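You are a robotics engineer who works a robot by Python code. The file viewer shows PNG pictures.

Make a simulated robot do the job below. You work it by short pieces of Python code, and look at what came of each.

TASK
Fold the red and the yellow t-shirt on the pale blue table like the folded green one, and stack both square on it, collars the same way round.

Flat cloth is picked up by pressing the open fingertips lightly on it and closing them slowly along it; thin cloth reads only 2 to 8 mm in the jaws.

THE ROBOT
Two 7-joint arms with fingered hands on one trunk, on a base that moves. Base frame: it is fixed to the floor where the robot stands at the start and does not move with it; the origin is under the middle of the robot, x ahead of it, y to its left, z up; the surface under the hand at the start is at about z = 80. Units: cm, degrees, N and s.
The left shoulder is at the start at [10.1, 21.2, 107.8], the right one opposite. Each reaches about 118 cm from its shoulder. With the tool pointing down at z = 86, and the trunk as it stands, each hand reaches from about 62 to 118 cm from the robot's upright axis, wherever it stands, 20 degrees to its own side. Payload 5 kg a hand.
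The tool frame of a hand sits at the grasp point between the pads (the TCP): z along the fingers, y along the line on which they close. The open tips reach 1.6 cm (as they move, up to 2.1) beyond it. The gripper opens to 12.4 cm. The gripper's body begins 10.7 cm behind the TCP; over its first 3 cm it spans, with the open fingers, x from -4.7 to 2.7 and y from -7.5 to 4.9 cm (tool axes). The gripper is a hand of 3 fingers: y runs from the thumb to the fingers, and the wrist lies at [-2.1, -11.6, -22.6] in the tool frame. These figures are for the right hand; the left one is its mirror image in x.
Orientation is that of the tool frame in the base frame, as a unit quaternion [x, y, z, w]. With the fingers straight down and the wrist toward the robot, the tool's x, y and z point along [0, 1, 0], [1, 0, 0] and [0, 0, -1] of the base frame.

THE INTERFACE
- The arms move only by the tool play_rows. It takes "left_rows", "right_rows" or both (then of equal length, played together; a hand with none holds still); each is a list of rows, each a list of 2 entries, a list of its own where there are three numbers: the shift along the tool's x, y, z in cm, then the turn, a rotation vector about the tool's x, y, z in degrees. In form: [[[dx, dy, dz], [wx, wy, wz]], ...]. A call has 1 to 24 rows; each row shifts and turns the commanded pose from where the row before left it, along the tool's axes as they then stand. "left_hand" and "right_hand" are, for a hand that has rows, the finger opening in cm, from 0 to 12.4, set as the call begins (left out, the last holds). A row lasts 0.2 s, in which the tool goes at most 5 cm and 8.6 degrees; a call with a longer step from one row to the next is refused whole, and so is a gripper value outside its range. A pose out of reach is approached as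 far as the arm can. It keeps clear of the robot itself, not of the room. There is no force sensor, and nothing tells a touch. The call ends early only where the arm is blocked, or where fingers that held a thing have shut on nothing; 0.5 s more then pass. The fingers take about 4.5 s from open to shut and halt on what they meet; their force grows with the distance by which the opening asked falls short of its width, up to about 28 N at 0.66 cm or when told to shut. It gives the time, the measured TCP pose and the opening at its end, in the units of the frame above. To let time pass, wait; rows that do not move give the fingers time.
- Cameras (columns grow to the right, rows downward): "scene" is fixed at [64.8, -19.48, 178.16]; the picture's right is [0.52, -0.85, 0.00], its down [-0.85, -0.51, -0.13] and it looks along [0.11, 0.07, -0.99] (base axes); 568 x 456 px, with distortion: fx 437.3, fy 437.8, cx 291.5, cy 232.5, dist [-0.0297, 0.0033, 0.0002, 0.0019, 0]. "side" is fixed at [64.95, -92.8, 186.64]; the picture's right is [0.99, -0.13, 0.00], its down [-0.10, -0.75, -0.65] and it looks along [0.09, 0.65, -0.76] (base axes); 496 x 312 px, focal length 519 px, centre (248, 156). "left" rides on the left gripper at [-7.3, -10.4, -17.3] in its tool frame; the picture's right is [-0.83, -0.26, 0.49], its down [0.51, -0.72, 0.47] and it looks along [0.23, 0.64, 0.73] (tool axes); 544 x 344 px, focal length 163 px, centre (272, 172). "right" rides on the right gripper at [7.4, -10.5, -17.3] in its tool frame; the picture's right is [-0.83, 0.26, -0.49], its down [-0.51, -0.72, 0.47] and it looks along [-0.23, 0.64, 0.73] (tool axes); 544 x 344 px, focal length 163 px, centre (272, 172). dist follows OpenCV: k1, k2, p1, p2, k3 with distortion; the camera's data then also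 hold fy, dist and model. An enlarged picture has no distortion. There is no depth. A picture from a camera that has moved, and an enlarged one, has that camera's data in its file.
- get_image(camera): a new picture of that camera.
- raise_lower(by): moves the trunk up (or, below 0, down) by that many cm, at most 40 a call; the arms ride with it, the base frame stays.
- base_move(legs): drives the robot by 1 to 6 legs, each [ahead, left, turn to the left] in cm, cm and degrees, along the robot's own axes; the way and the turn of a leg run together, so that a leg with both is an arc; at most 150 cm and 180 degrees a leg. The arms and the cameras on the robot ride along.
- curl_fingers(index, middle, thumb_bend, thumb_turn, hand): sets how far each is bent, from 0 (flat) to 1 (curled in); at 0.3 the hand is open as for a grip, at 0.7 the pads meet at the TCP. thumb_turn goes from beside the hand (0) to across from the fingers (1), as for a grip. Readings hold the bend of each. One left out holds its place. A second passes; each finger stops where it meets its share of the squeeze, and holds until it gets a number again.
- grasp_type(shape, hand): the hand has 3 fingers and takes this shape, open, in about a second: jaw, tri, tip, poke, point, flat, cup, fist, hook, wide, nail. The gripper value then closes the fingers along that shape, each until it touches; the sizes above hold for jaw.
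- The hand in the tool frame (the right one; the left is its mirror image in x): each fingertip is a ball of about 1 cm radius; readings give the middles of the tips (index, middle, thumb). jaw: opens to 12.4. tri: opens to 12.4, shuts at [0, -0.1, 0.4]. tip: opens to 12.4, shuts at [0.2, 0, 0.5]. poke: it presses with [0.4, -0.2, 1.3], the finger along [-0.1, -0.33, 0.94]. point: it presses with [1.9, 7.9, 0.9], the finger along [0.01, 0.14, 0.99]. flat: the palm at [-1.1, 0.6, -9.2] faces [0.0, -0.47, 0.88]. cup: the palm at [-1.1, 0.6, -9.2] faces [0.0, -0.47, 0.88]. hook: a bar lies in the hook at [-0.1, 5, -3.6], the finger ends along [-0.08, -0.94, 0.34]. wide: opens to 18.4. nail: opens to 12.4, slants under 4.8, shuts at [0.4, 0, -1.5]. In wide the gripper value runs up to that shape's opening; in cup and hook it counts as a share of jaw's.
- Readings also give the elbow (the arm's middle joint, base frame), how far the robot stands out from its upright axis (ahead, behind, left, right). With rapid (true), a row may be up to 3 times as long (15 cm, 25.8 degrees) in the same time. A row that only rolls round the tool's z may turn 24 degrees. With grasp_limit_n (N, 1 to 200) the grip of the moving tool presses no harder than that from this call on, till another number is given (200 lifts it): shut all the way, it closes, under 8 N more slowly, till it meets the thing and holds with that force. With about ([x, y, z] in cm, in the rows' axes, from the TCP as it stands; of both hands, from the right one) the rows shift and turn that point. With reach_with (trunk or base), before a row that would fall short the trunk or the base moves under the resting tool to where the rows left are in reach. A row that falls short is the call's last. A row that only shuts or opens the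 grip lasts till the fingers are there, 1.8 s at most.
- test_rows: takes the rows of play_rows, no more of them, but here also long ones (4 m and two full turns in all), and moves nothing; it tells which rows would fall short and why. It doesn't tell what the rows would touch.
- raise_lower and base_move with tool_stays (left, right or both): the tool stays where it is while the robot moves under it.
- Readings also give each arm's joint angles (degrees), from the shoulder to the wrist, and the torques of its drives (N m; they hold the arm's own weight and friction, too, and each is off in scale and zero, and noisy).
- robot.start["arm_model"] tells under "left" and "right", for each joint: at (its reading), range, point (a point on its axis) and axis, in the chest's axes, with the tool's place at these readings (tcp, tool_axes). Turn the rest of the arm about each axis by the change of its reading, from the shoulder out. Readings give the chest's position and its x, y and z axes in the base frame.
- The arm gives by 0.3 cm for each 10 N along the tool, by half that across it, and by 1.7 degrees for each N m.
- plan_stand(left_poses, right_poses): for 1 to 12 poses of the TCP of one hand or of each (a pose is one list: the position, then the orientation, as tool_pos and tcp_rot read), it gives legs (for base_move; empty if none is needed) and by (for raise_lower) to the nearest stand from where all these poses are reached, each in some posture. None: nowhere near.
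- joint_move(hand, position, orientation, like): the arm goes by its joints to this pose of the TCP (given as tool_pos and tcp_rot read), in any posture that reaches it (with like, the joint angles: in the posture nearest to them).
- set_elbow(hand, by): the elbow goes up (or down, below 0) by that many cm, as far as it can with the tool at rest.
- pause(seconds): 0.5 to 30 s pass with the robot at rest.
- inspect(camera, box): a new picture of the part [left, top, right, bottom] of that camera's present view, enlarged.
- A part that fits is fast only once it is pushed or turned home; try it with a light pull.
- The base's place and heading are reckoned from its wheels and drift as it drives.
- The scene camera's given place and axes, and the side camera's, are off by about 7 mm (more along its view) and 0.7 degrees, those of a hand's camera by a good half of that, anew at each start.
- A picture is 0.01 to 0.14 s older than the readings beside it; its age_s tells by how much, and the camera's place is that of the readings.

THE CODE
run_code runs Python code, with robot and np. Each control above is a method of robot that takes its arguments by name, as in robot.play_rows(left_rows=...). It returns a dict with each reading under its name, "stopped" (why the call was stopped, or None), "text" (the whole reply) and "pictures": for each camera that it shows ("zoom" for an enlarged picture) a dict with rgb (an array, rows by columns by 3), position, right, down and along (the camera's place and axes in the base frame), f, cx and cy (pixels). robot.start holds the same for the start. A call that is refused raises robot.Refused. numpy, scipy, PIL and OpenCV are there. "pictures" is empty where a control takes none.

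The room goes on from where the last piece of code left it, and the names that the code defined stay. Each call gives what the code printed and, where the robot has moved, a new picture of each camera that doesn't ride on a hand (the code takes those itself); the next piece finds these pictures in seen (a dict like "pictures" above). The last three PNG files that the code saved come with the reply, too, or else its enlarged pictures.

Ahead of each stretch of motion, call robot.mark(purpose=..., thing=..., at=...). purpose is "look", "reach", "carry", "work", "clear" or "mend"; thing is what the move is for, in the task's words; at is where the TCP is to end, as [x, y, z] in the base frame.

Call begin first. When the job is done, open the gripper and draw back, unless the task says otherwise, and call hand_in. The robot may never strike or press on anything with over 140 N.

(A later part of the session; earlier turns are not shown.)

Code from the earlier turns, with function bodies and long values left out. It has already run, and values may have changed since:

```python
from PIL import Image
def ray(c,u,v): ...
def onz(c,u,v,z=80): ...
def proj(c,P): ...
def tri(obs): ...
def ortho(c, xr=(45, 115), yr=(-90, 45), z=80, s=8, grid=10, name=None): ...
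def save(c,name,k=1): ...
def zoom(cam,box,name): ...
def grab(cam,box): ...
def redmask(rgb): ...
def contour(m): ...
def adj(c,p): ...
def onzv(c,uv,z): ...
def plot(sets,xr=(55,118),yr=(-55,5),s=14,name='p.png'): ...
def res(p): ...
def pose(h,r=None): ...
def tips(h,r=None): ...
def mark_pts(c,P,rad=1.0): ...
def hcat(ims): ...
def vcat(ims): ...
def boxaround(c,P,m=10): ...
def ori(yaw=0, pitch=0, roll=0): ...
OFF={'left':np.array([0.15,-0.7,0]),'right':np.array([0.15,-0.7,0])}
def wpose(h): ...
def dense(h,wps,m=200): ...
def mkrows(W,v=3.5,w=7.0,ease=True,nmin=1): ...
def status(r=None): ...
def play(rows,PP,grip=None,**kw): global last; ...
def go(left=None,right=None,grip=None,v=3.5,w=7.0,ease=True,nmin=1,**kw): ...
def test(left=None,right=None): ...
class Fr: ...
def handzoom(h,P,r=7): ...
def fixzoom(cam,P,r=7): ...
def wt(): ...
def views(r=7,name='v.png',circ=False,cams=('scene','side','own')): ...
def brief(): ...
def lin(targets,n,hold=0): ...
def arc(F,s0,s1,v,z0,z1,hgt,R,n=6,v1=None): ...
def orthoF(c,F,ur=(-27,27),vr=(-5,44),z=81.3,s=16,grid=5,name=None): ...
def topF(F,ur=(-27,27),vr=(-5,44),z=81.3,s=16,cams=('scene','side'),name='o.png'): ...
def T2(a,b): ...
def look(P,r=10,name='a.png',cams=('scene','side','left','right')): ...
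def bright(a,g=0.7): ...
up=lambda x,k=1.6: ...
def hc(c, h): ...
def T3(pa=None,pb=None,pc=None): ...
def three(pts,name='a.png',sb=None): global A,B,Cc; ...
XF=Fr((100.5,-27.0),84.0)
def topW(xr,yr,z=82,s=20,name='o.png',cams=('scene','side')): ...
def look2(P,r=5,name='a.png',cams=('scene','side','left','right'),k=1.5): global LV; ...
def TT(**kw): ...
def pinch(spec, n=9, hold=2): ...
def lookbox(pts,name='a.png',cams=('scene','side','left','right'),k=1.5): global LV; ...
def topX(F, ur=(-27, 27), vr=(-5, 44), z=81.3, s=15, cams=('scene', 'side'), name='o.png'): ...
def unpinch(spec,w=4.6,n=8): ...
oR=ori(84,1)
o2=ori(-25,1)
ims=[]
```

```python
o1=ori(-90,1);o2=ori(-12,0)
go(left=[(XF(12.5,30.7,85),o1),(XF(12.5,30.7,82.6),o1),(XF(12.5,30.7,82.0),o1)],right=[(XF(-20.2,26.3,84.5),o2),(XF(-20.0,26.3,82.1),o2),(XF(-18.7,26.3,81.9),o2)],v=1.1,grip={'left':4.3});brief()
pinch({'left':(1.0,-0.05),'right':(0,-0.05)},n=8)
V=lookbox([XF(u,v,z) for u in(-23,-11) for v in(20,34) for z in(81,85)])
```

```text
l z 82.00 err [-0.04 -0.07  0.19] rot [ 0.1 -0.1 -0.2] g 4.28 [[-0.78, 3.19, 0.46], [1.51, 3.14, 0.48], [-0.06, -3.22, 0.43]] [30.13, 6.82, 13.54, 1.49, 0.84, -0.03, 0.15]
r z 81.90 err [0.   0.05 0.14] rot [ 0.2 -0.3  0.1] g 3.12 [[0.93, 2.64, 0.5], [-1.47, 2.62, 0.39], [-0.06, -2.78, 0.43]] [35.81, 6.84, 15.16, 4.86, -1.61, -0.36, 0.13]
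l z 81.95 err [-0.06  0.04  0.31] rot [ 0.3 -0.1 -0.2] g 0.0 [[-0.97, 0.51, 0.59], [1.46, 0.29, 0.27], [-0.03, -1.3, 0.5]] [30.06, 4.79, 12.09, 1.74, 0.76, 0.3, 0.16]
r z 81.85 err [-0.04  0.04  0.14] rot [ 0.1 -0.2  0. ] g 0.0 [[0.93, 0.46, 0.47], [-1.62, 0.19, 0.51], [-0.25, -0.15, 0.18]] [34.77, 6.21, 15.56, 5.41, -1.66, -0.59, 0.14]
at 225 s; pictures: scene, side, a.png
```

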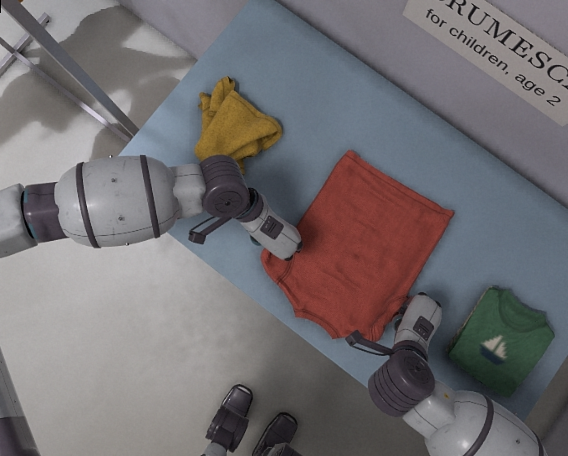

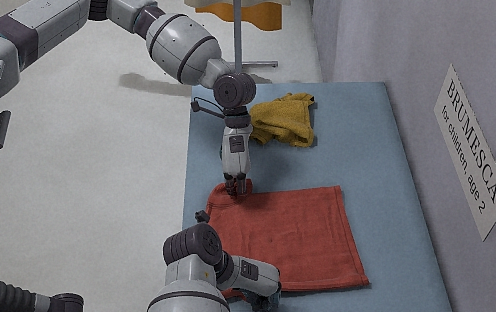

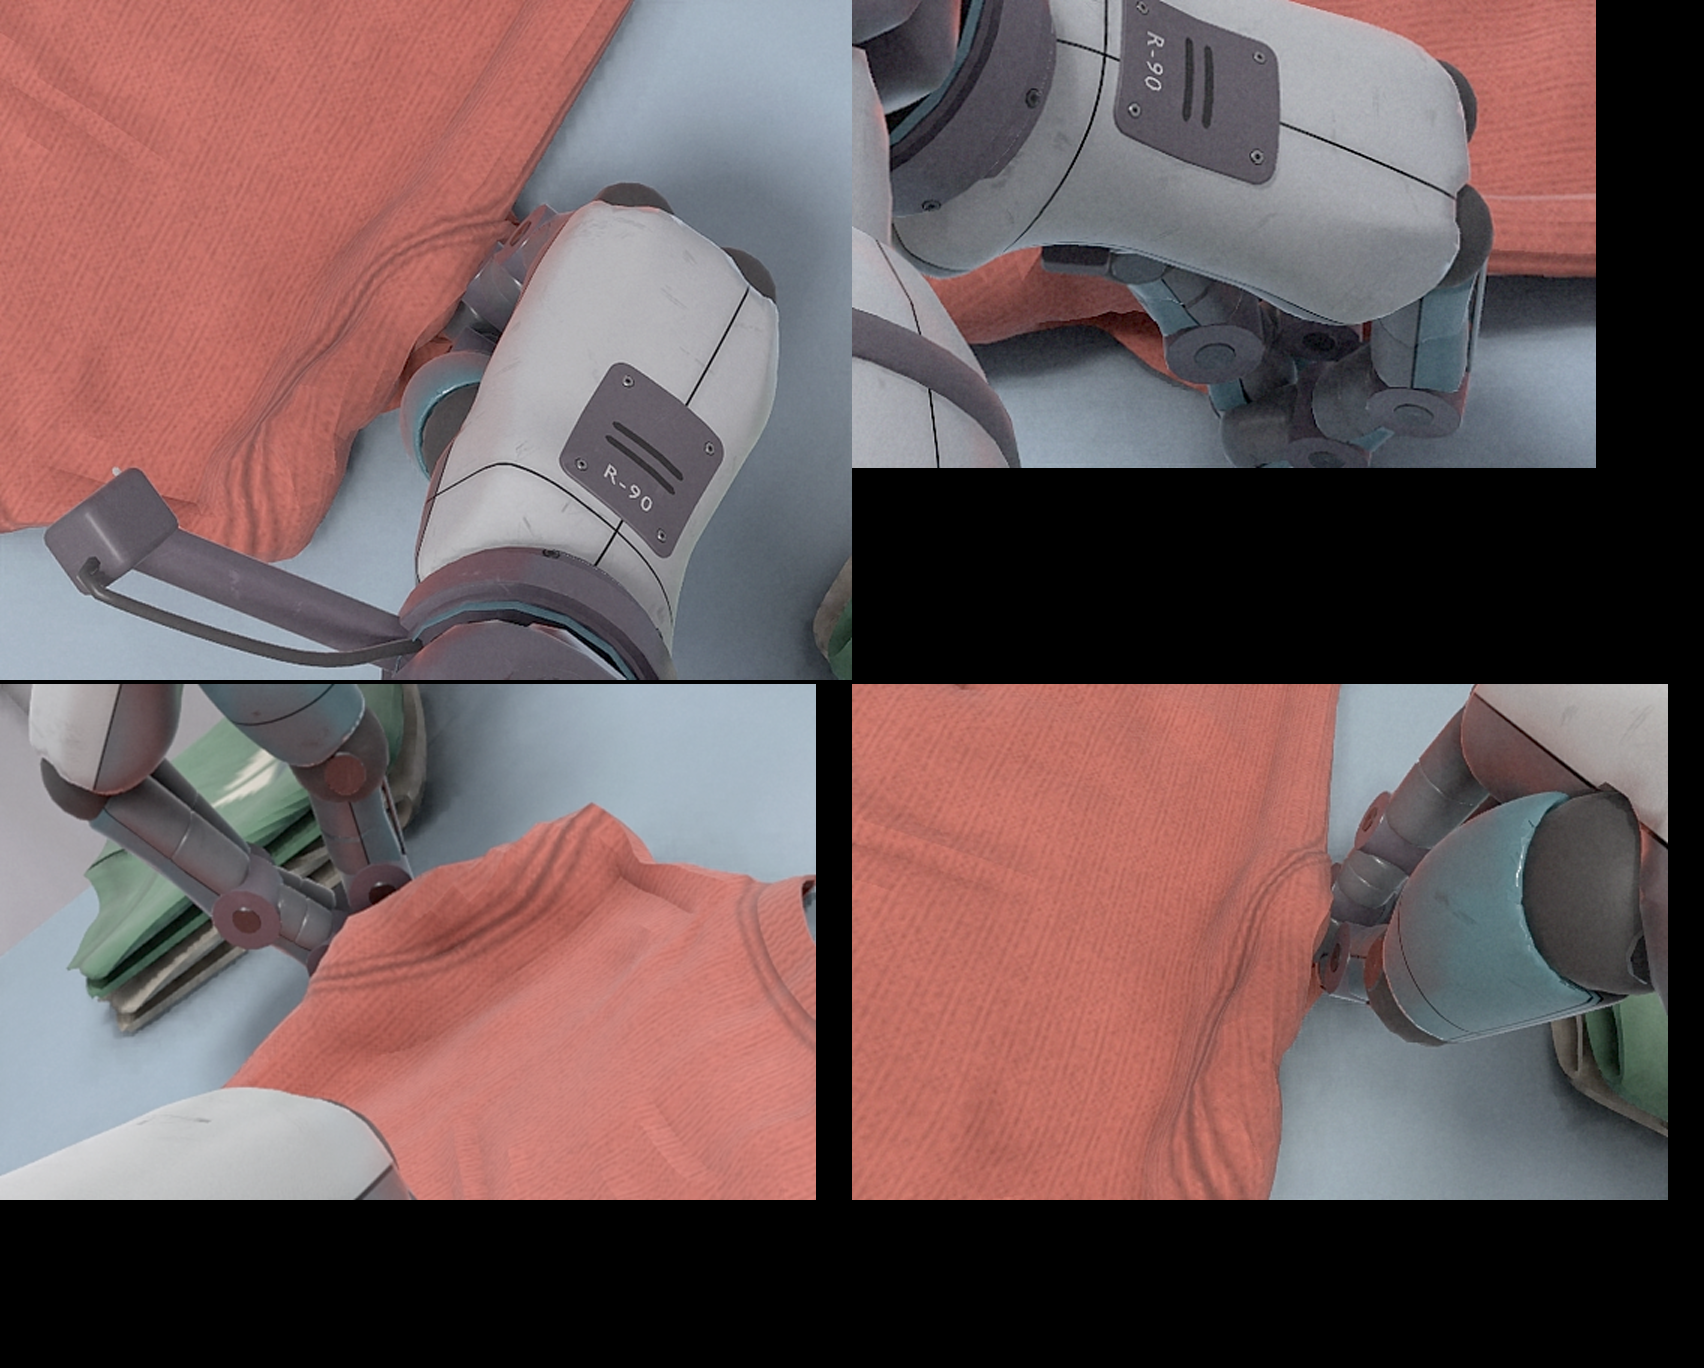

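```python
go(left=[(XF(13.5,30.5,82.6),o1)],right=[(XF(-23,26.8,81.85),o2)],v=0.9);brief()
V=lookbox([XF(u,v,z) for u in(-26,-11) for v in(20,36) for z in(81,85)])
```

```text
l z 82.60 err [-0.1  -0.03  0.06] rot [ 0.2 -0.1 -0.1] g 0.0 [[-0.74, 0.41, 0.56], [1.46, 0.29, 0.27], [0.13, -1.34, 0.56]] [32.15, 5.44, 14.87, 1.92, 1.13, 0.13, 0.32]
r z 81.85 err [-0.01 -0.01  0.17] rot [ 0.1 -0.2  0. ] g 0.0 [[0.67, 0.54, 0.51], [-1.62, 0.19, 0.51], [-0.25, -0.15, 0.18]] [34.26, 8.21, 14.58, 5.13, -1.69, -0.4, 0.3]
at 227 s; pictures: scene, side, a.png
```

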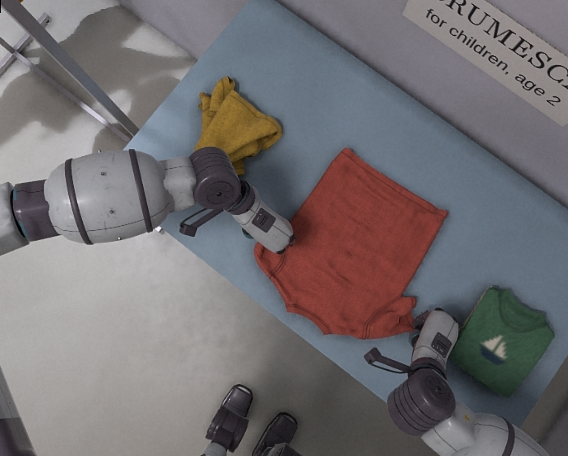

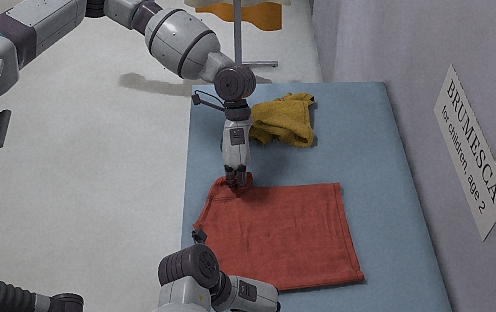

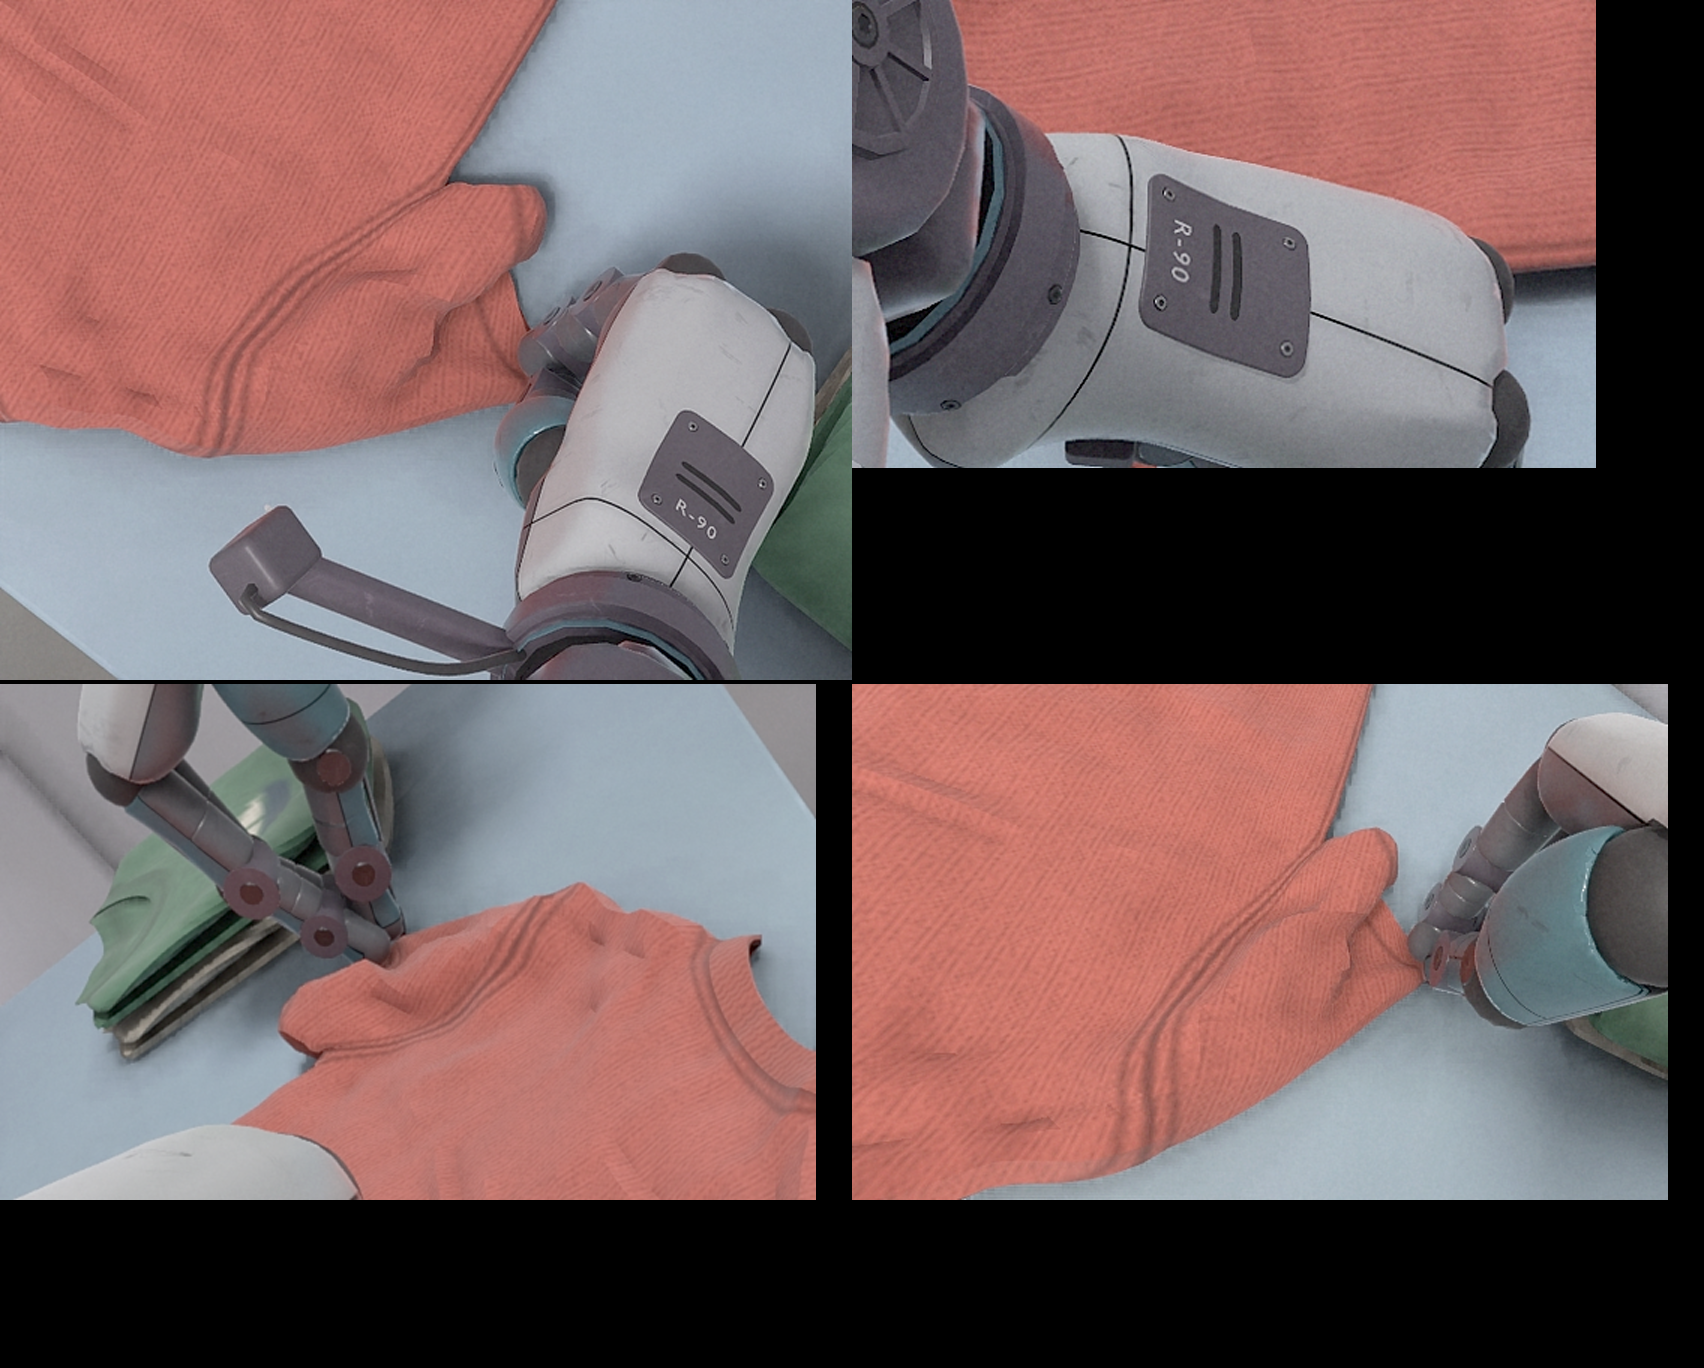

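```python
go(left=[(XF(16.2,28.7,82.8),ori(-96,1))],right=[(XF(-22.9,29.7,82.1),ori(-6,0))],v=0.8);brief()
topX(XF,vr=(-4,44),ur=(-28,24))
V=lookbox([XF(u,v,81) for u in(-24,24) for v in(10,42)],cams=('left','right'))
```

```text
l z 82.80 err [-0.07 -0.02  0.1 ] rot [ 0.4 -0.3 -0.2] g 0.0 [[-0.74, 0.41, 0.56], [1.46, 0.29, 0.27], [0.13, -1.34, 0.56]] [33.95, 6.74, 15.37, 1.56, 1.21, -0.11, 0.26]
r z 82.10 err [0.1  0.01 0.09] rot [-0.1 -0.2  0.2] g 0.0 [[0.81, 0.55, 0.41], [-1.57, 0.27, 0.54], [-0.38, -0.18, 0.2]] [31.08, 9.16, 14.15, 6.19, -1.54, -0.17, 0.16]
at 228 s; pictures: scene, side, o.png, a.png
```

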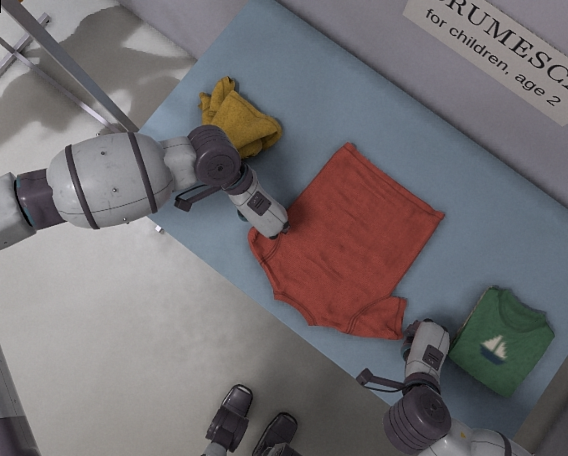

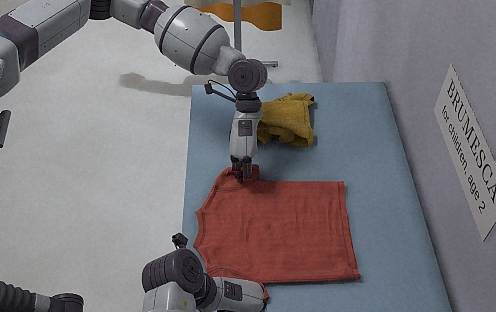

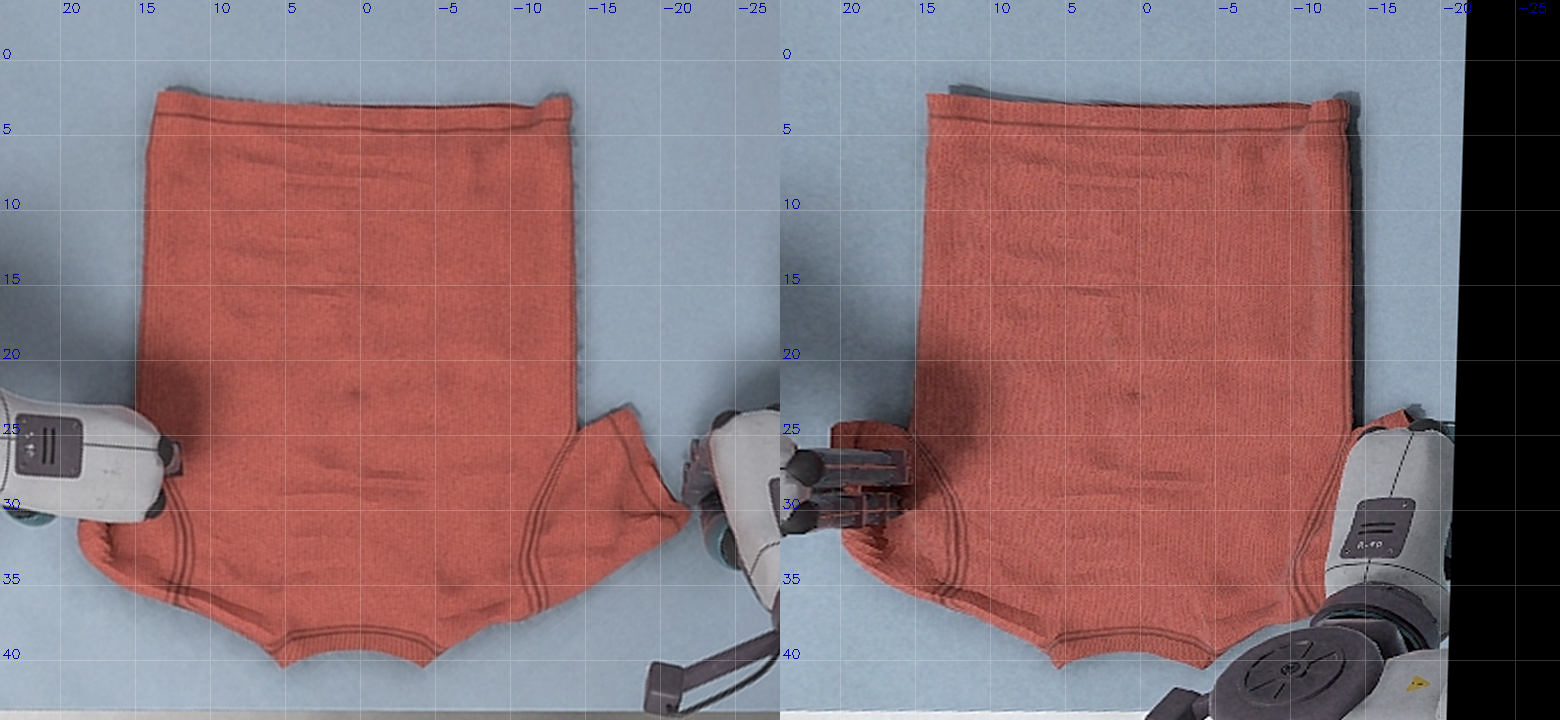

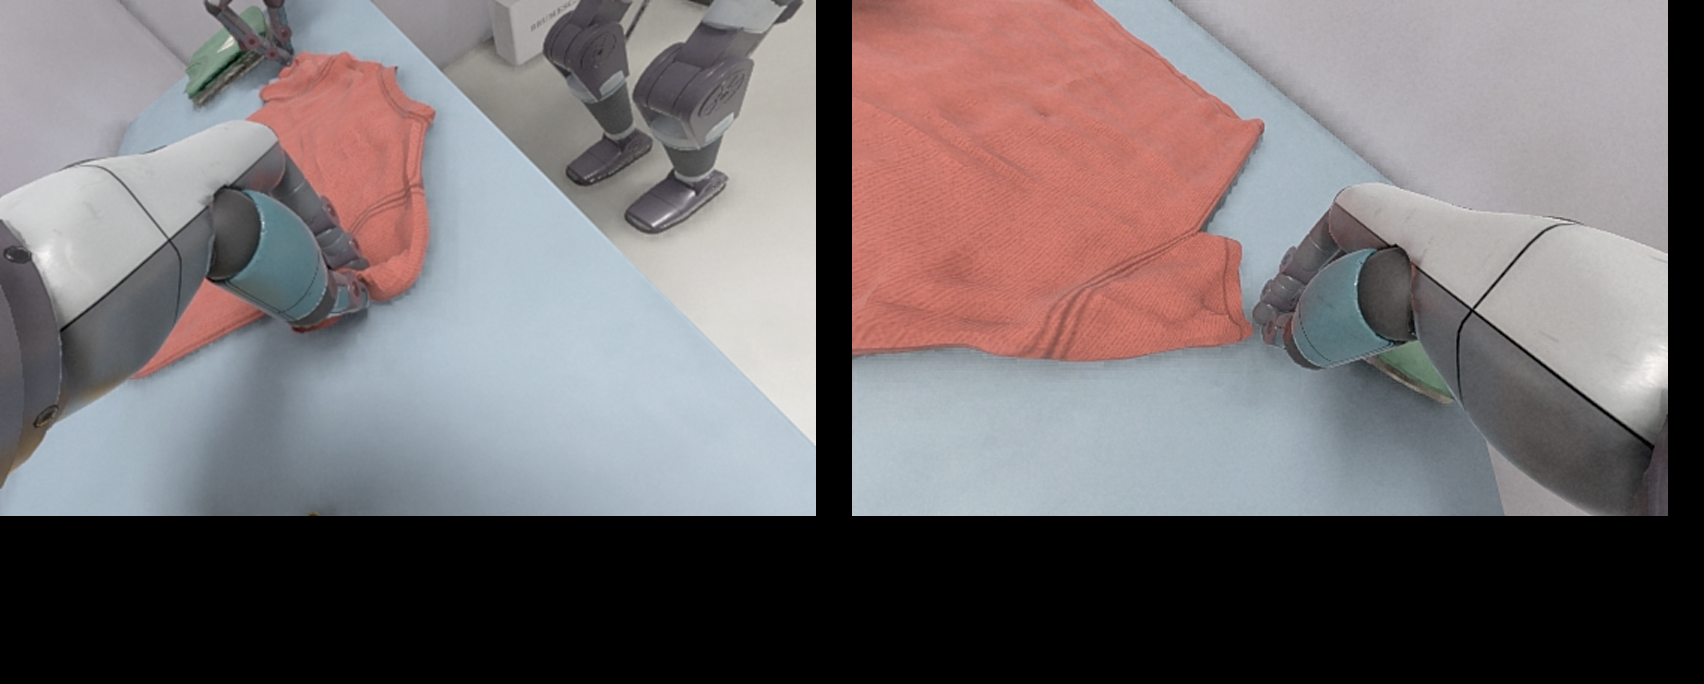

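```python
oR=ori(84,0)
test(right=[(XF(-22,28,87),ori(0)),(XF(-8,14,91),ori(50)),(XF(12,5,86),oR),(XF(12,5,82),oR),(XF(4.6,5,83),oR)],left=[(XF(16.2,28.7,82.8),ori(-96,1))]*4+[(XF(2,28.7,84),ori(-96,0))])
robot.mark(purpose='reach',thing='red t-shirt, left hem corner',at=XF(12,5,82).tolist())
go(right=[(XF(-22.5,28.5,86),ori(-2)),(XF(-10,16,91),ori(45)),(XF(7,6.5,88),ori(80)),(XF(12,5.1,84.3),oR)],v=3.6,grip={'right':4.3});status()
def landing(spec,name='v.png',r=6,z=81.7):
    ims=[]
    for h in spec:
        P=pose(h)[0]-OFF[h];P[2]=82;row=[]
        for cam in('scene','side',h):
            try:
                c=fixzoom(cam,P,r) if cam in('scene','side') else handzoom(cam,P,r)
                if cam=='right': c['position']=c['position']+pose('right')[1].apply([0,0.8,0])
                t=tips(h)-OFF[h];t[:,2]=z;row.append(bright(mark_pts(c,t),0.8))
            except Exception as e: print(cam,'no view')
        ims.append(hcat(row))
    Image.fromarray(vcat(ims)).save(name)
landing(['right'])
```

```text
every row is in reach
left fingertips at the last pose, as now bent (base frame): [[72.1, -23.1, 83.4], [74.4, -23.2, 83.7], [73.1, -21.5, 83.5]]
right fingertips at the last pose, as now bent (base frame): [[95.3, -21.8, 82.5], [97.8, -22.3, 82.6], [96.3, -22.8, 82.8]]
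left world [73.53 -7.96 82.95] err [-0.12 -0.07  0.15] 0.2deg grip 0.0 q [105.4, 65.0, -93.7, 102.5, 117.8, -58.6, -71.3] elb [42.41, 27.31, 116.5]
    tips [[72.75, -8.3, 82.39], [74.95, -8.4, 82.69], [73.8, -6.65, 82.37]] tau [32.88, 7.09, 15.11, 1.31, 1.33, 0.07, 0.21]
right world [ 96.7  -14.54  84.35] err [ 0.02 -0.01  0.05] 0.3deg grip 4.32 q [103.3, 3.8, -80.2, 52.3, 97.7, -59.2, -44.5] elb [65.32, -56.7, 109.99]
    tips [[96.12, -11.4, 83.85], [98.65, -11.66, 83.95], [96.36, -17.73, 83.88]] tau [54.46, -0.4, 14.0, 4.23, 0.48, 0.39, 0.19]
at 233 s; pictures: scene, side, v.png
```

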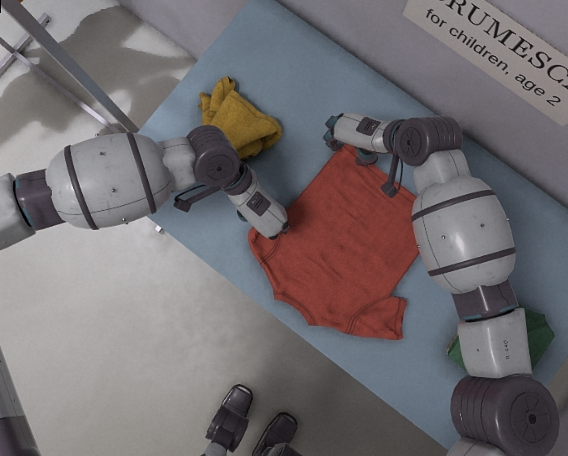

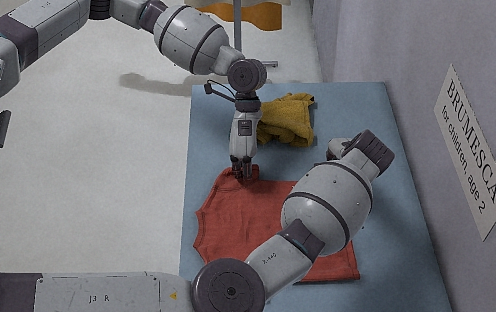

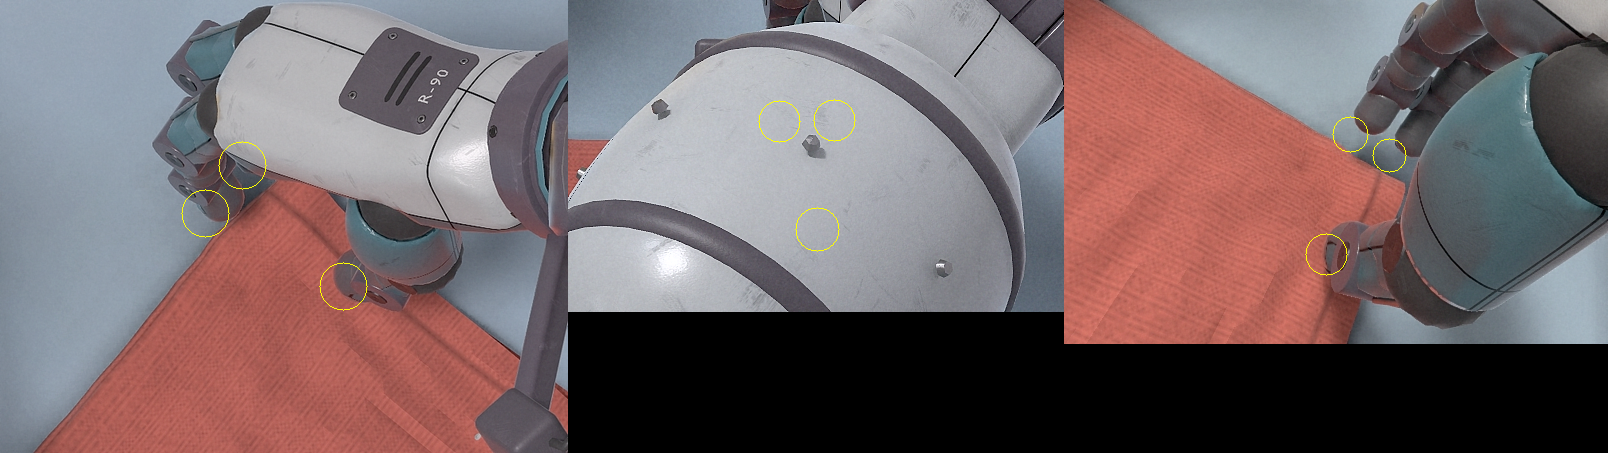

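```python
go(right=[(XF(12,5.2,81.7),oR)],v=1.0);brief()
pinch({'right':(-1.8,-0.05)},n=8)
robot.mark(purpose='work',thing='red t-shirt, left side fold',at=XF(3.0,28.7,84).tolist())
oL=ori(-96,0)
go(left=arc(XF,16.2,3.0,28.7,82.8,83.9,4.2,oL,n=4),right=arc(XF,10.2,4.8,5.2,82.0,83.2,1.7,oR,n=4),v=1.5);status()
topX(XF,vr=(-4,44),ur=(-26,20))
views(r=7,cams=('scene','own','other'))
```

```text
l z 82.80 err [-0.16 -0.06  0.17] rot [ 0.1  0.2 -0.2] g 0.0 [[-0.74, 0.41, 0.56], [1.46, 0.29, 0.27], [0.13, -1.34, 0.56]] [33.07, 5.89, 14.59, 1.29, 1.25, 0.05, 0.21]
r z 81.70 err [ 0.1  -0.02  0.24] rot [0.3 0.1 0.1] g 4.32 [[0.9, 3.06, 0.49], [-1.64, 3.07, 0.38], [0.0, -3.28, 0.33]] [51.23, -1.65, 11.86, 3.47, 0.32, 0.19, 0.14]
l z 82.80 err [-0.17 -0.04  0.16] rot [ 0.1  0.2 -0.2] g 0.0 [[-0.74, 0.41, 0.56], [1.46, 0.29, 0.27], [0.13, -1.34, 0.56]] [33.46, 6.24, 15.03, 1.55, 1.27, -0.08, 0.25]
r z 81.65 err [0.01 0.11 0.32] rot [ 0.2  0.1 -0. ] g 0.0 [[0.91, 0.58, 0.64], [-1.58, 0.59, 0.59], [-0.08, -1.36, 0.41]] [48.95, -0.07, 10.59, 2.47, -0.28, -0.13, 0.03]
left world [ 72.19 -21.    83.91] err [-0.08  0.02  0.01] 0.5deg grip 0.0 q [108.0, 55.7, -95.8, 109.2, 108.5, -52.6, -53.1] elb [48.91, 22.89, 116.19]
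    tips [[71.41, -21.33, 83.35], [73.61, -21.43, 83.63], [72.45, -19.68, 83.36]] tau [36.26, 4.4, 15.35, 2.15, 1.1, 0.42, 0.2]
right world [ 95.92 -21.66  83.22] err [0.09 0.02 0.02] 0.3deg grip 0.0 q [102.1, 12.4, -80.6, 60.9, 98.1, -58.8, -44.6] elb [64.48, -63.88, 109.09]
    tips [[95.03, -21.08, 82.61], [97.52, -21.46, 82.81], [95.97, -22.95, 82.75]] tau [53.25, 0.47, 14.85, 3.64, 0.6, 0.3, 0.08]
at 240 s; pictures: scene, side, o.png, v.png
```

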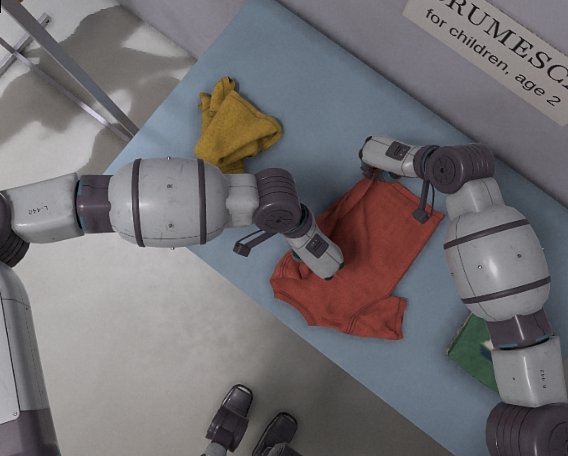

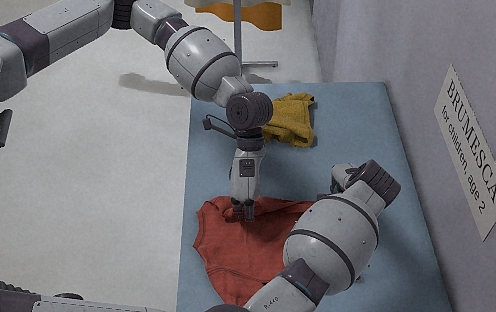

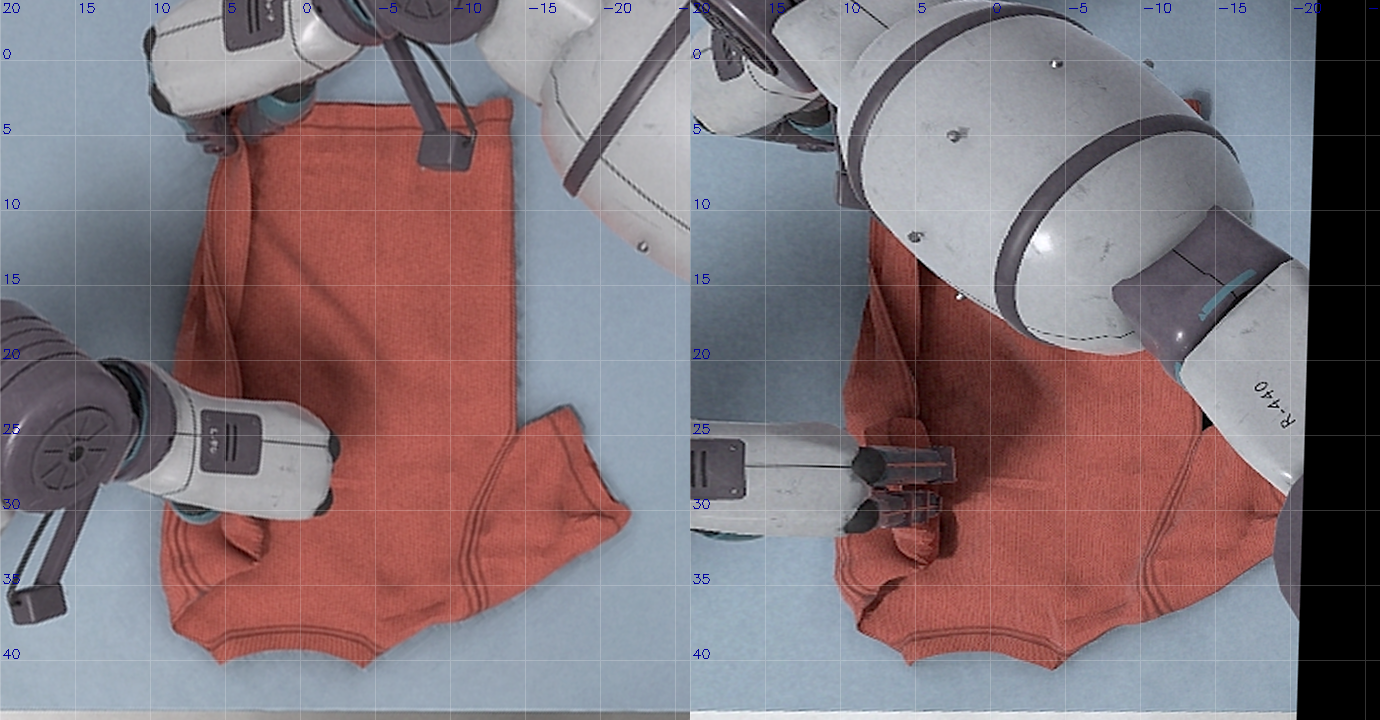

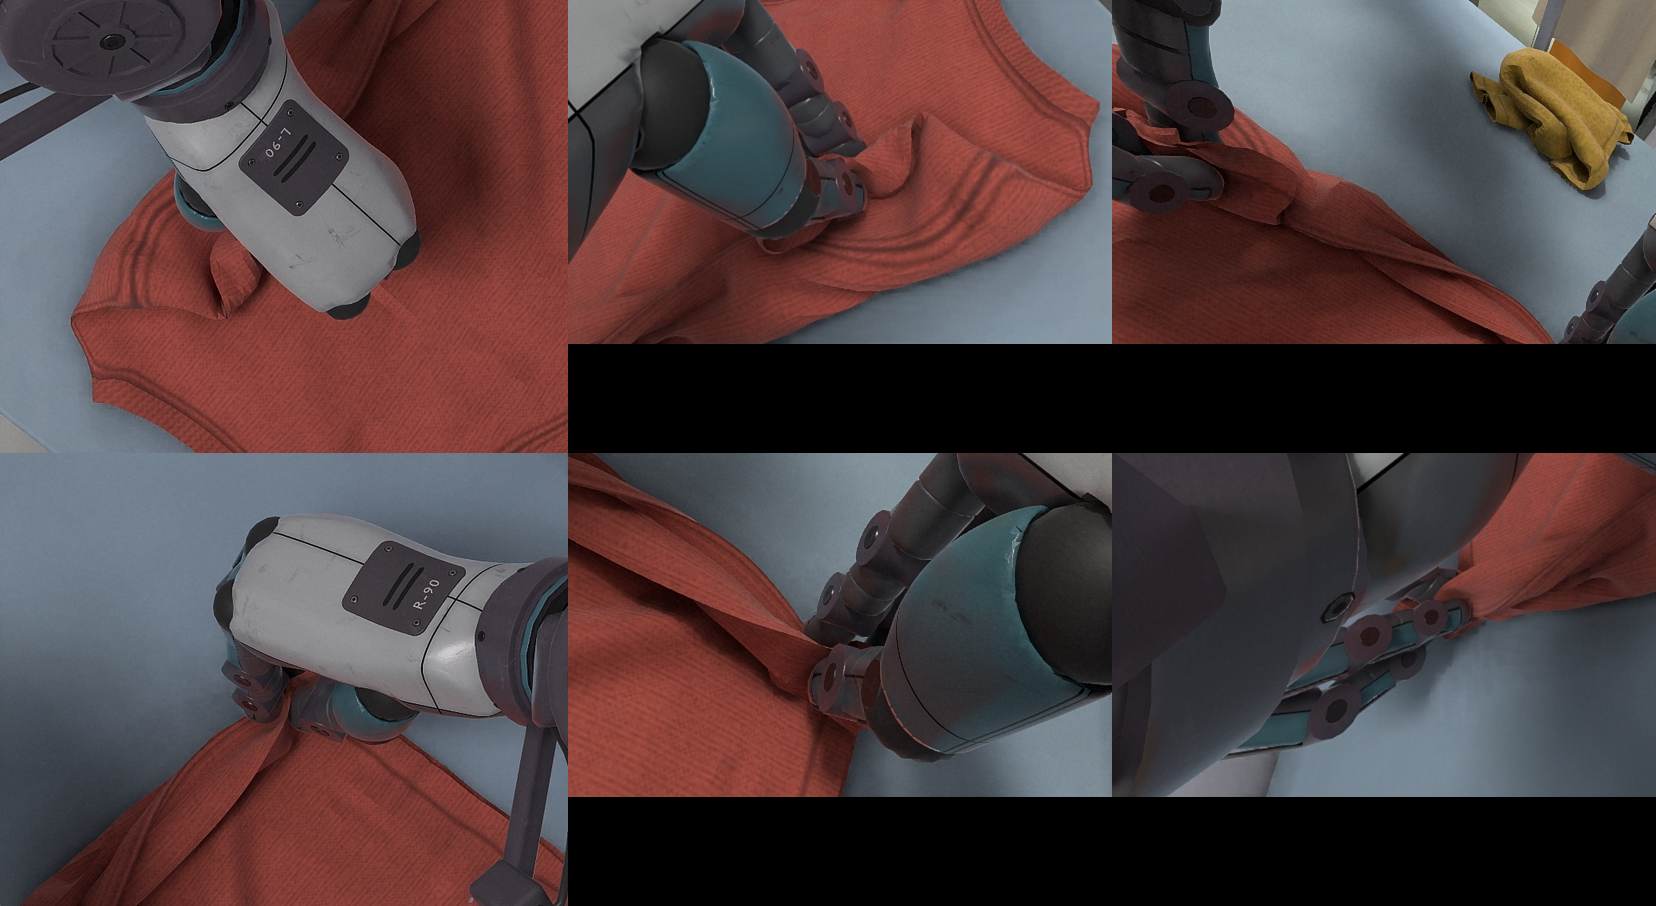

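```python
go(left=[(XF(1.6,28.7,84.5),oL),(XF(0.2,28.7,84.0),oL)],right=[(XF(5.5,5.2,83.4),oR),(XF(6.0,5.2,83.2),oR)],v=0.9)
robot.mark(purpose='clear',thing='red t-shirt, left side fold',at=XF(-1,28.7,85).tolist())
unpinch({'left':(1.2,0.4),'right':(-0.4,0.5)},w=4.0,n=7)
topX(XF,vr=(-4,44),ur=(-26,20))
views(r=7,cams=('scene','own','other'))
```

```text
at 243 s; pictures: scene, side, o.png, v.png
```

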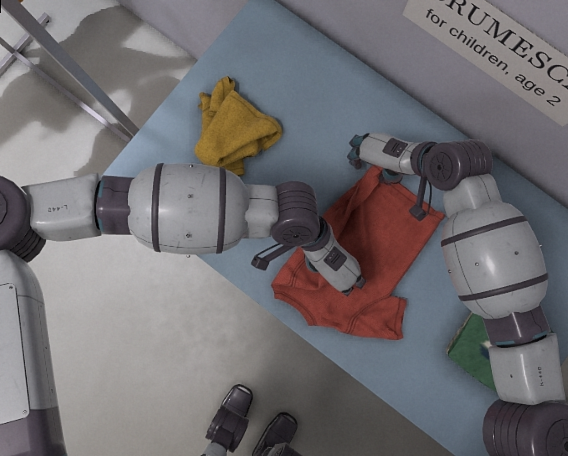

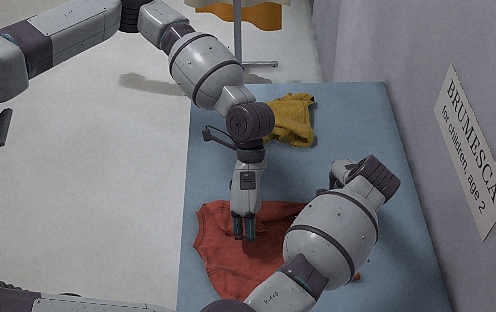

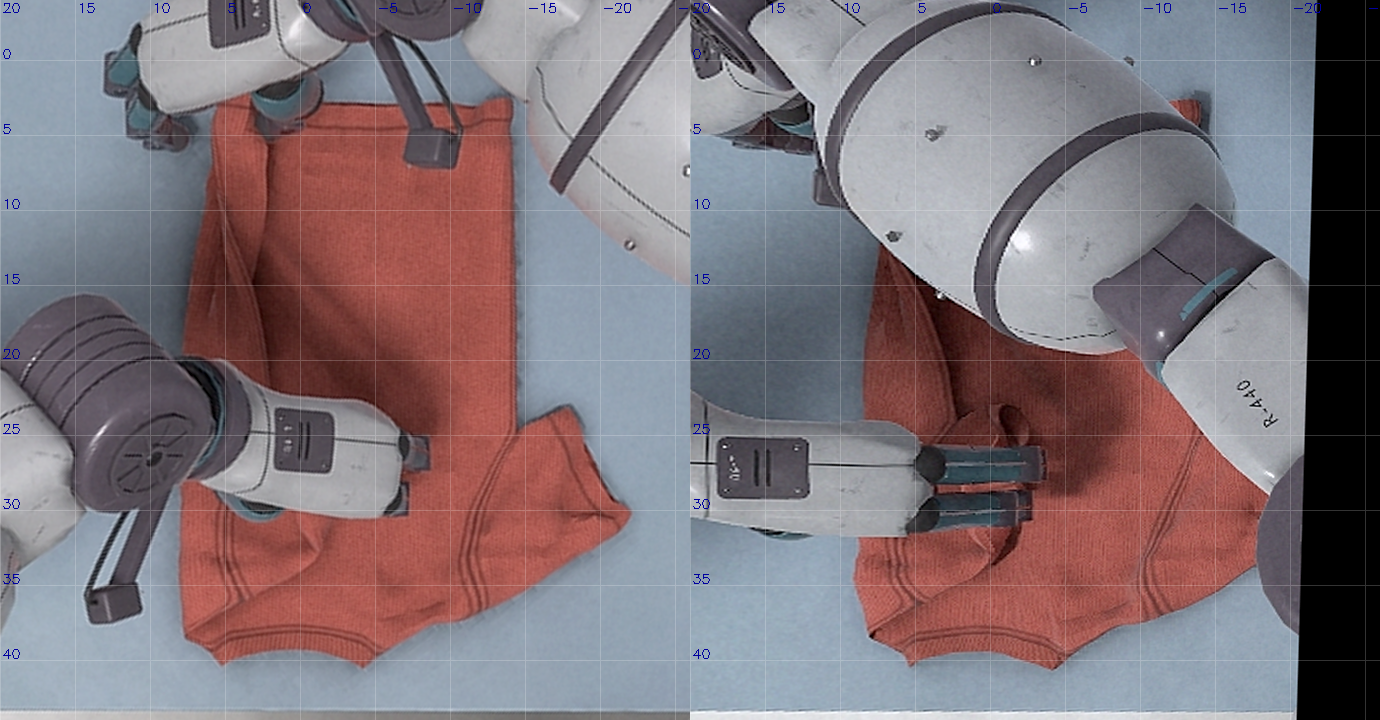

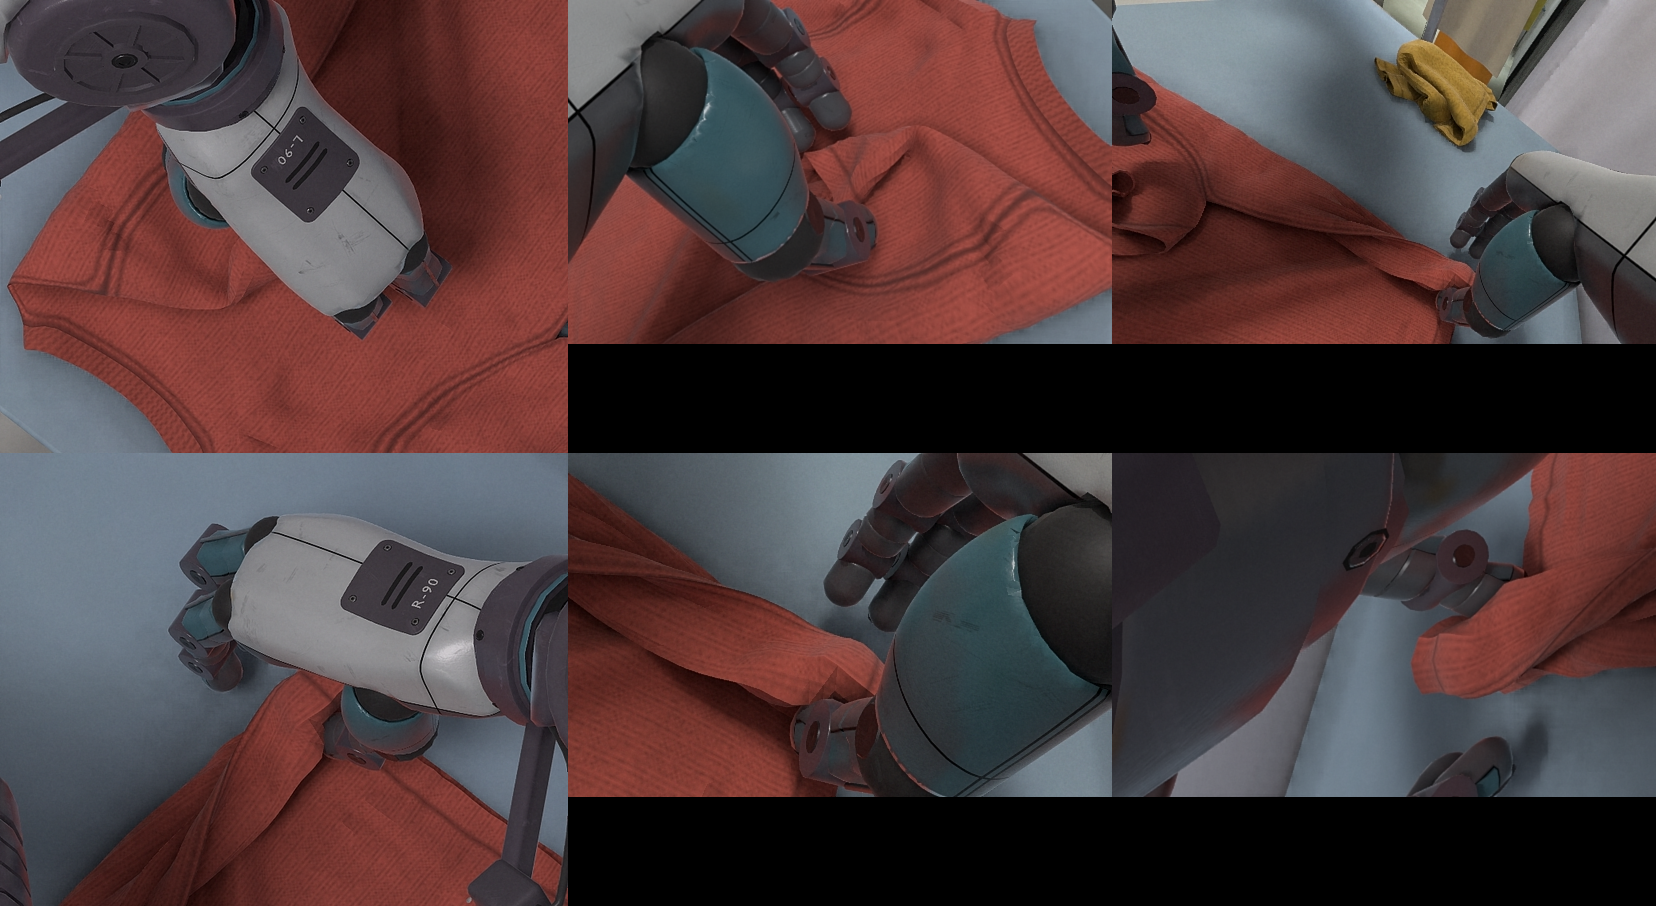

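```python
status()
```

```text
left world [ 71.79 -25.    84.47] err [-0.06 -0.01  0.07] 0.4deg grip 4.12 q [108.6, 52.2, -96.3, 110.2, 106.0, -51.1, -47.8] elb [51.2, 21.01, 116.19]
    tips [[70.67, -27.81, 83.95], [72.93, -28.09, 83.97], [72.12, -21.92, 84.19]] tau [37.37, 3.22, 15.25, 1.95, 1.01, 0.41, 0.24]
right world [ 95.98 -20.89  83.75] err [ 0.07 -0.    0.05] 0.3deg grip 4.16 q [102.1, 11.5, -80.2, 60.3, 97.8, -59.1, -44.3] elb [64.6, -63.22, 109.31]
    tips [[95.44, -17.76, 83.26], [97.85, -18.06, 83.41], [95.66, -23.99, 83.44]] tau [53.97, -0.44, 15.3, 4.22, 0.53, 0.32, 0.26]
at 243 s; pictures: none, as the robot has not moved
```

```python
topX(XF)
views(r=8)
print(XF.inv(wpose('left')[0]),XF.inv(wpose('right')[0]))
```

```text
[-1.  28.7] [5.6 5.2]
at 243 s; pictures: o.png, v.png
```

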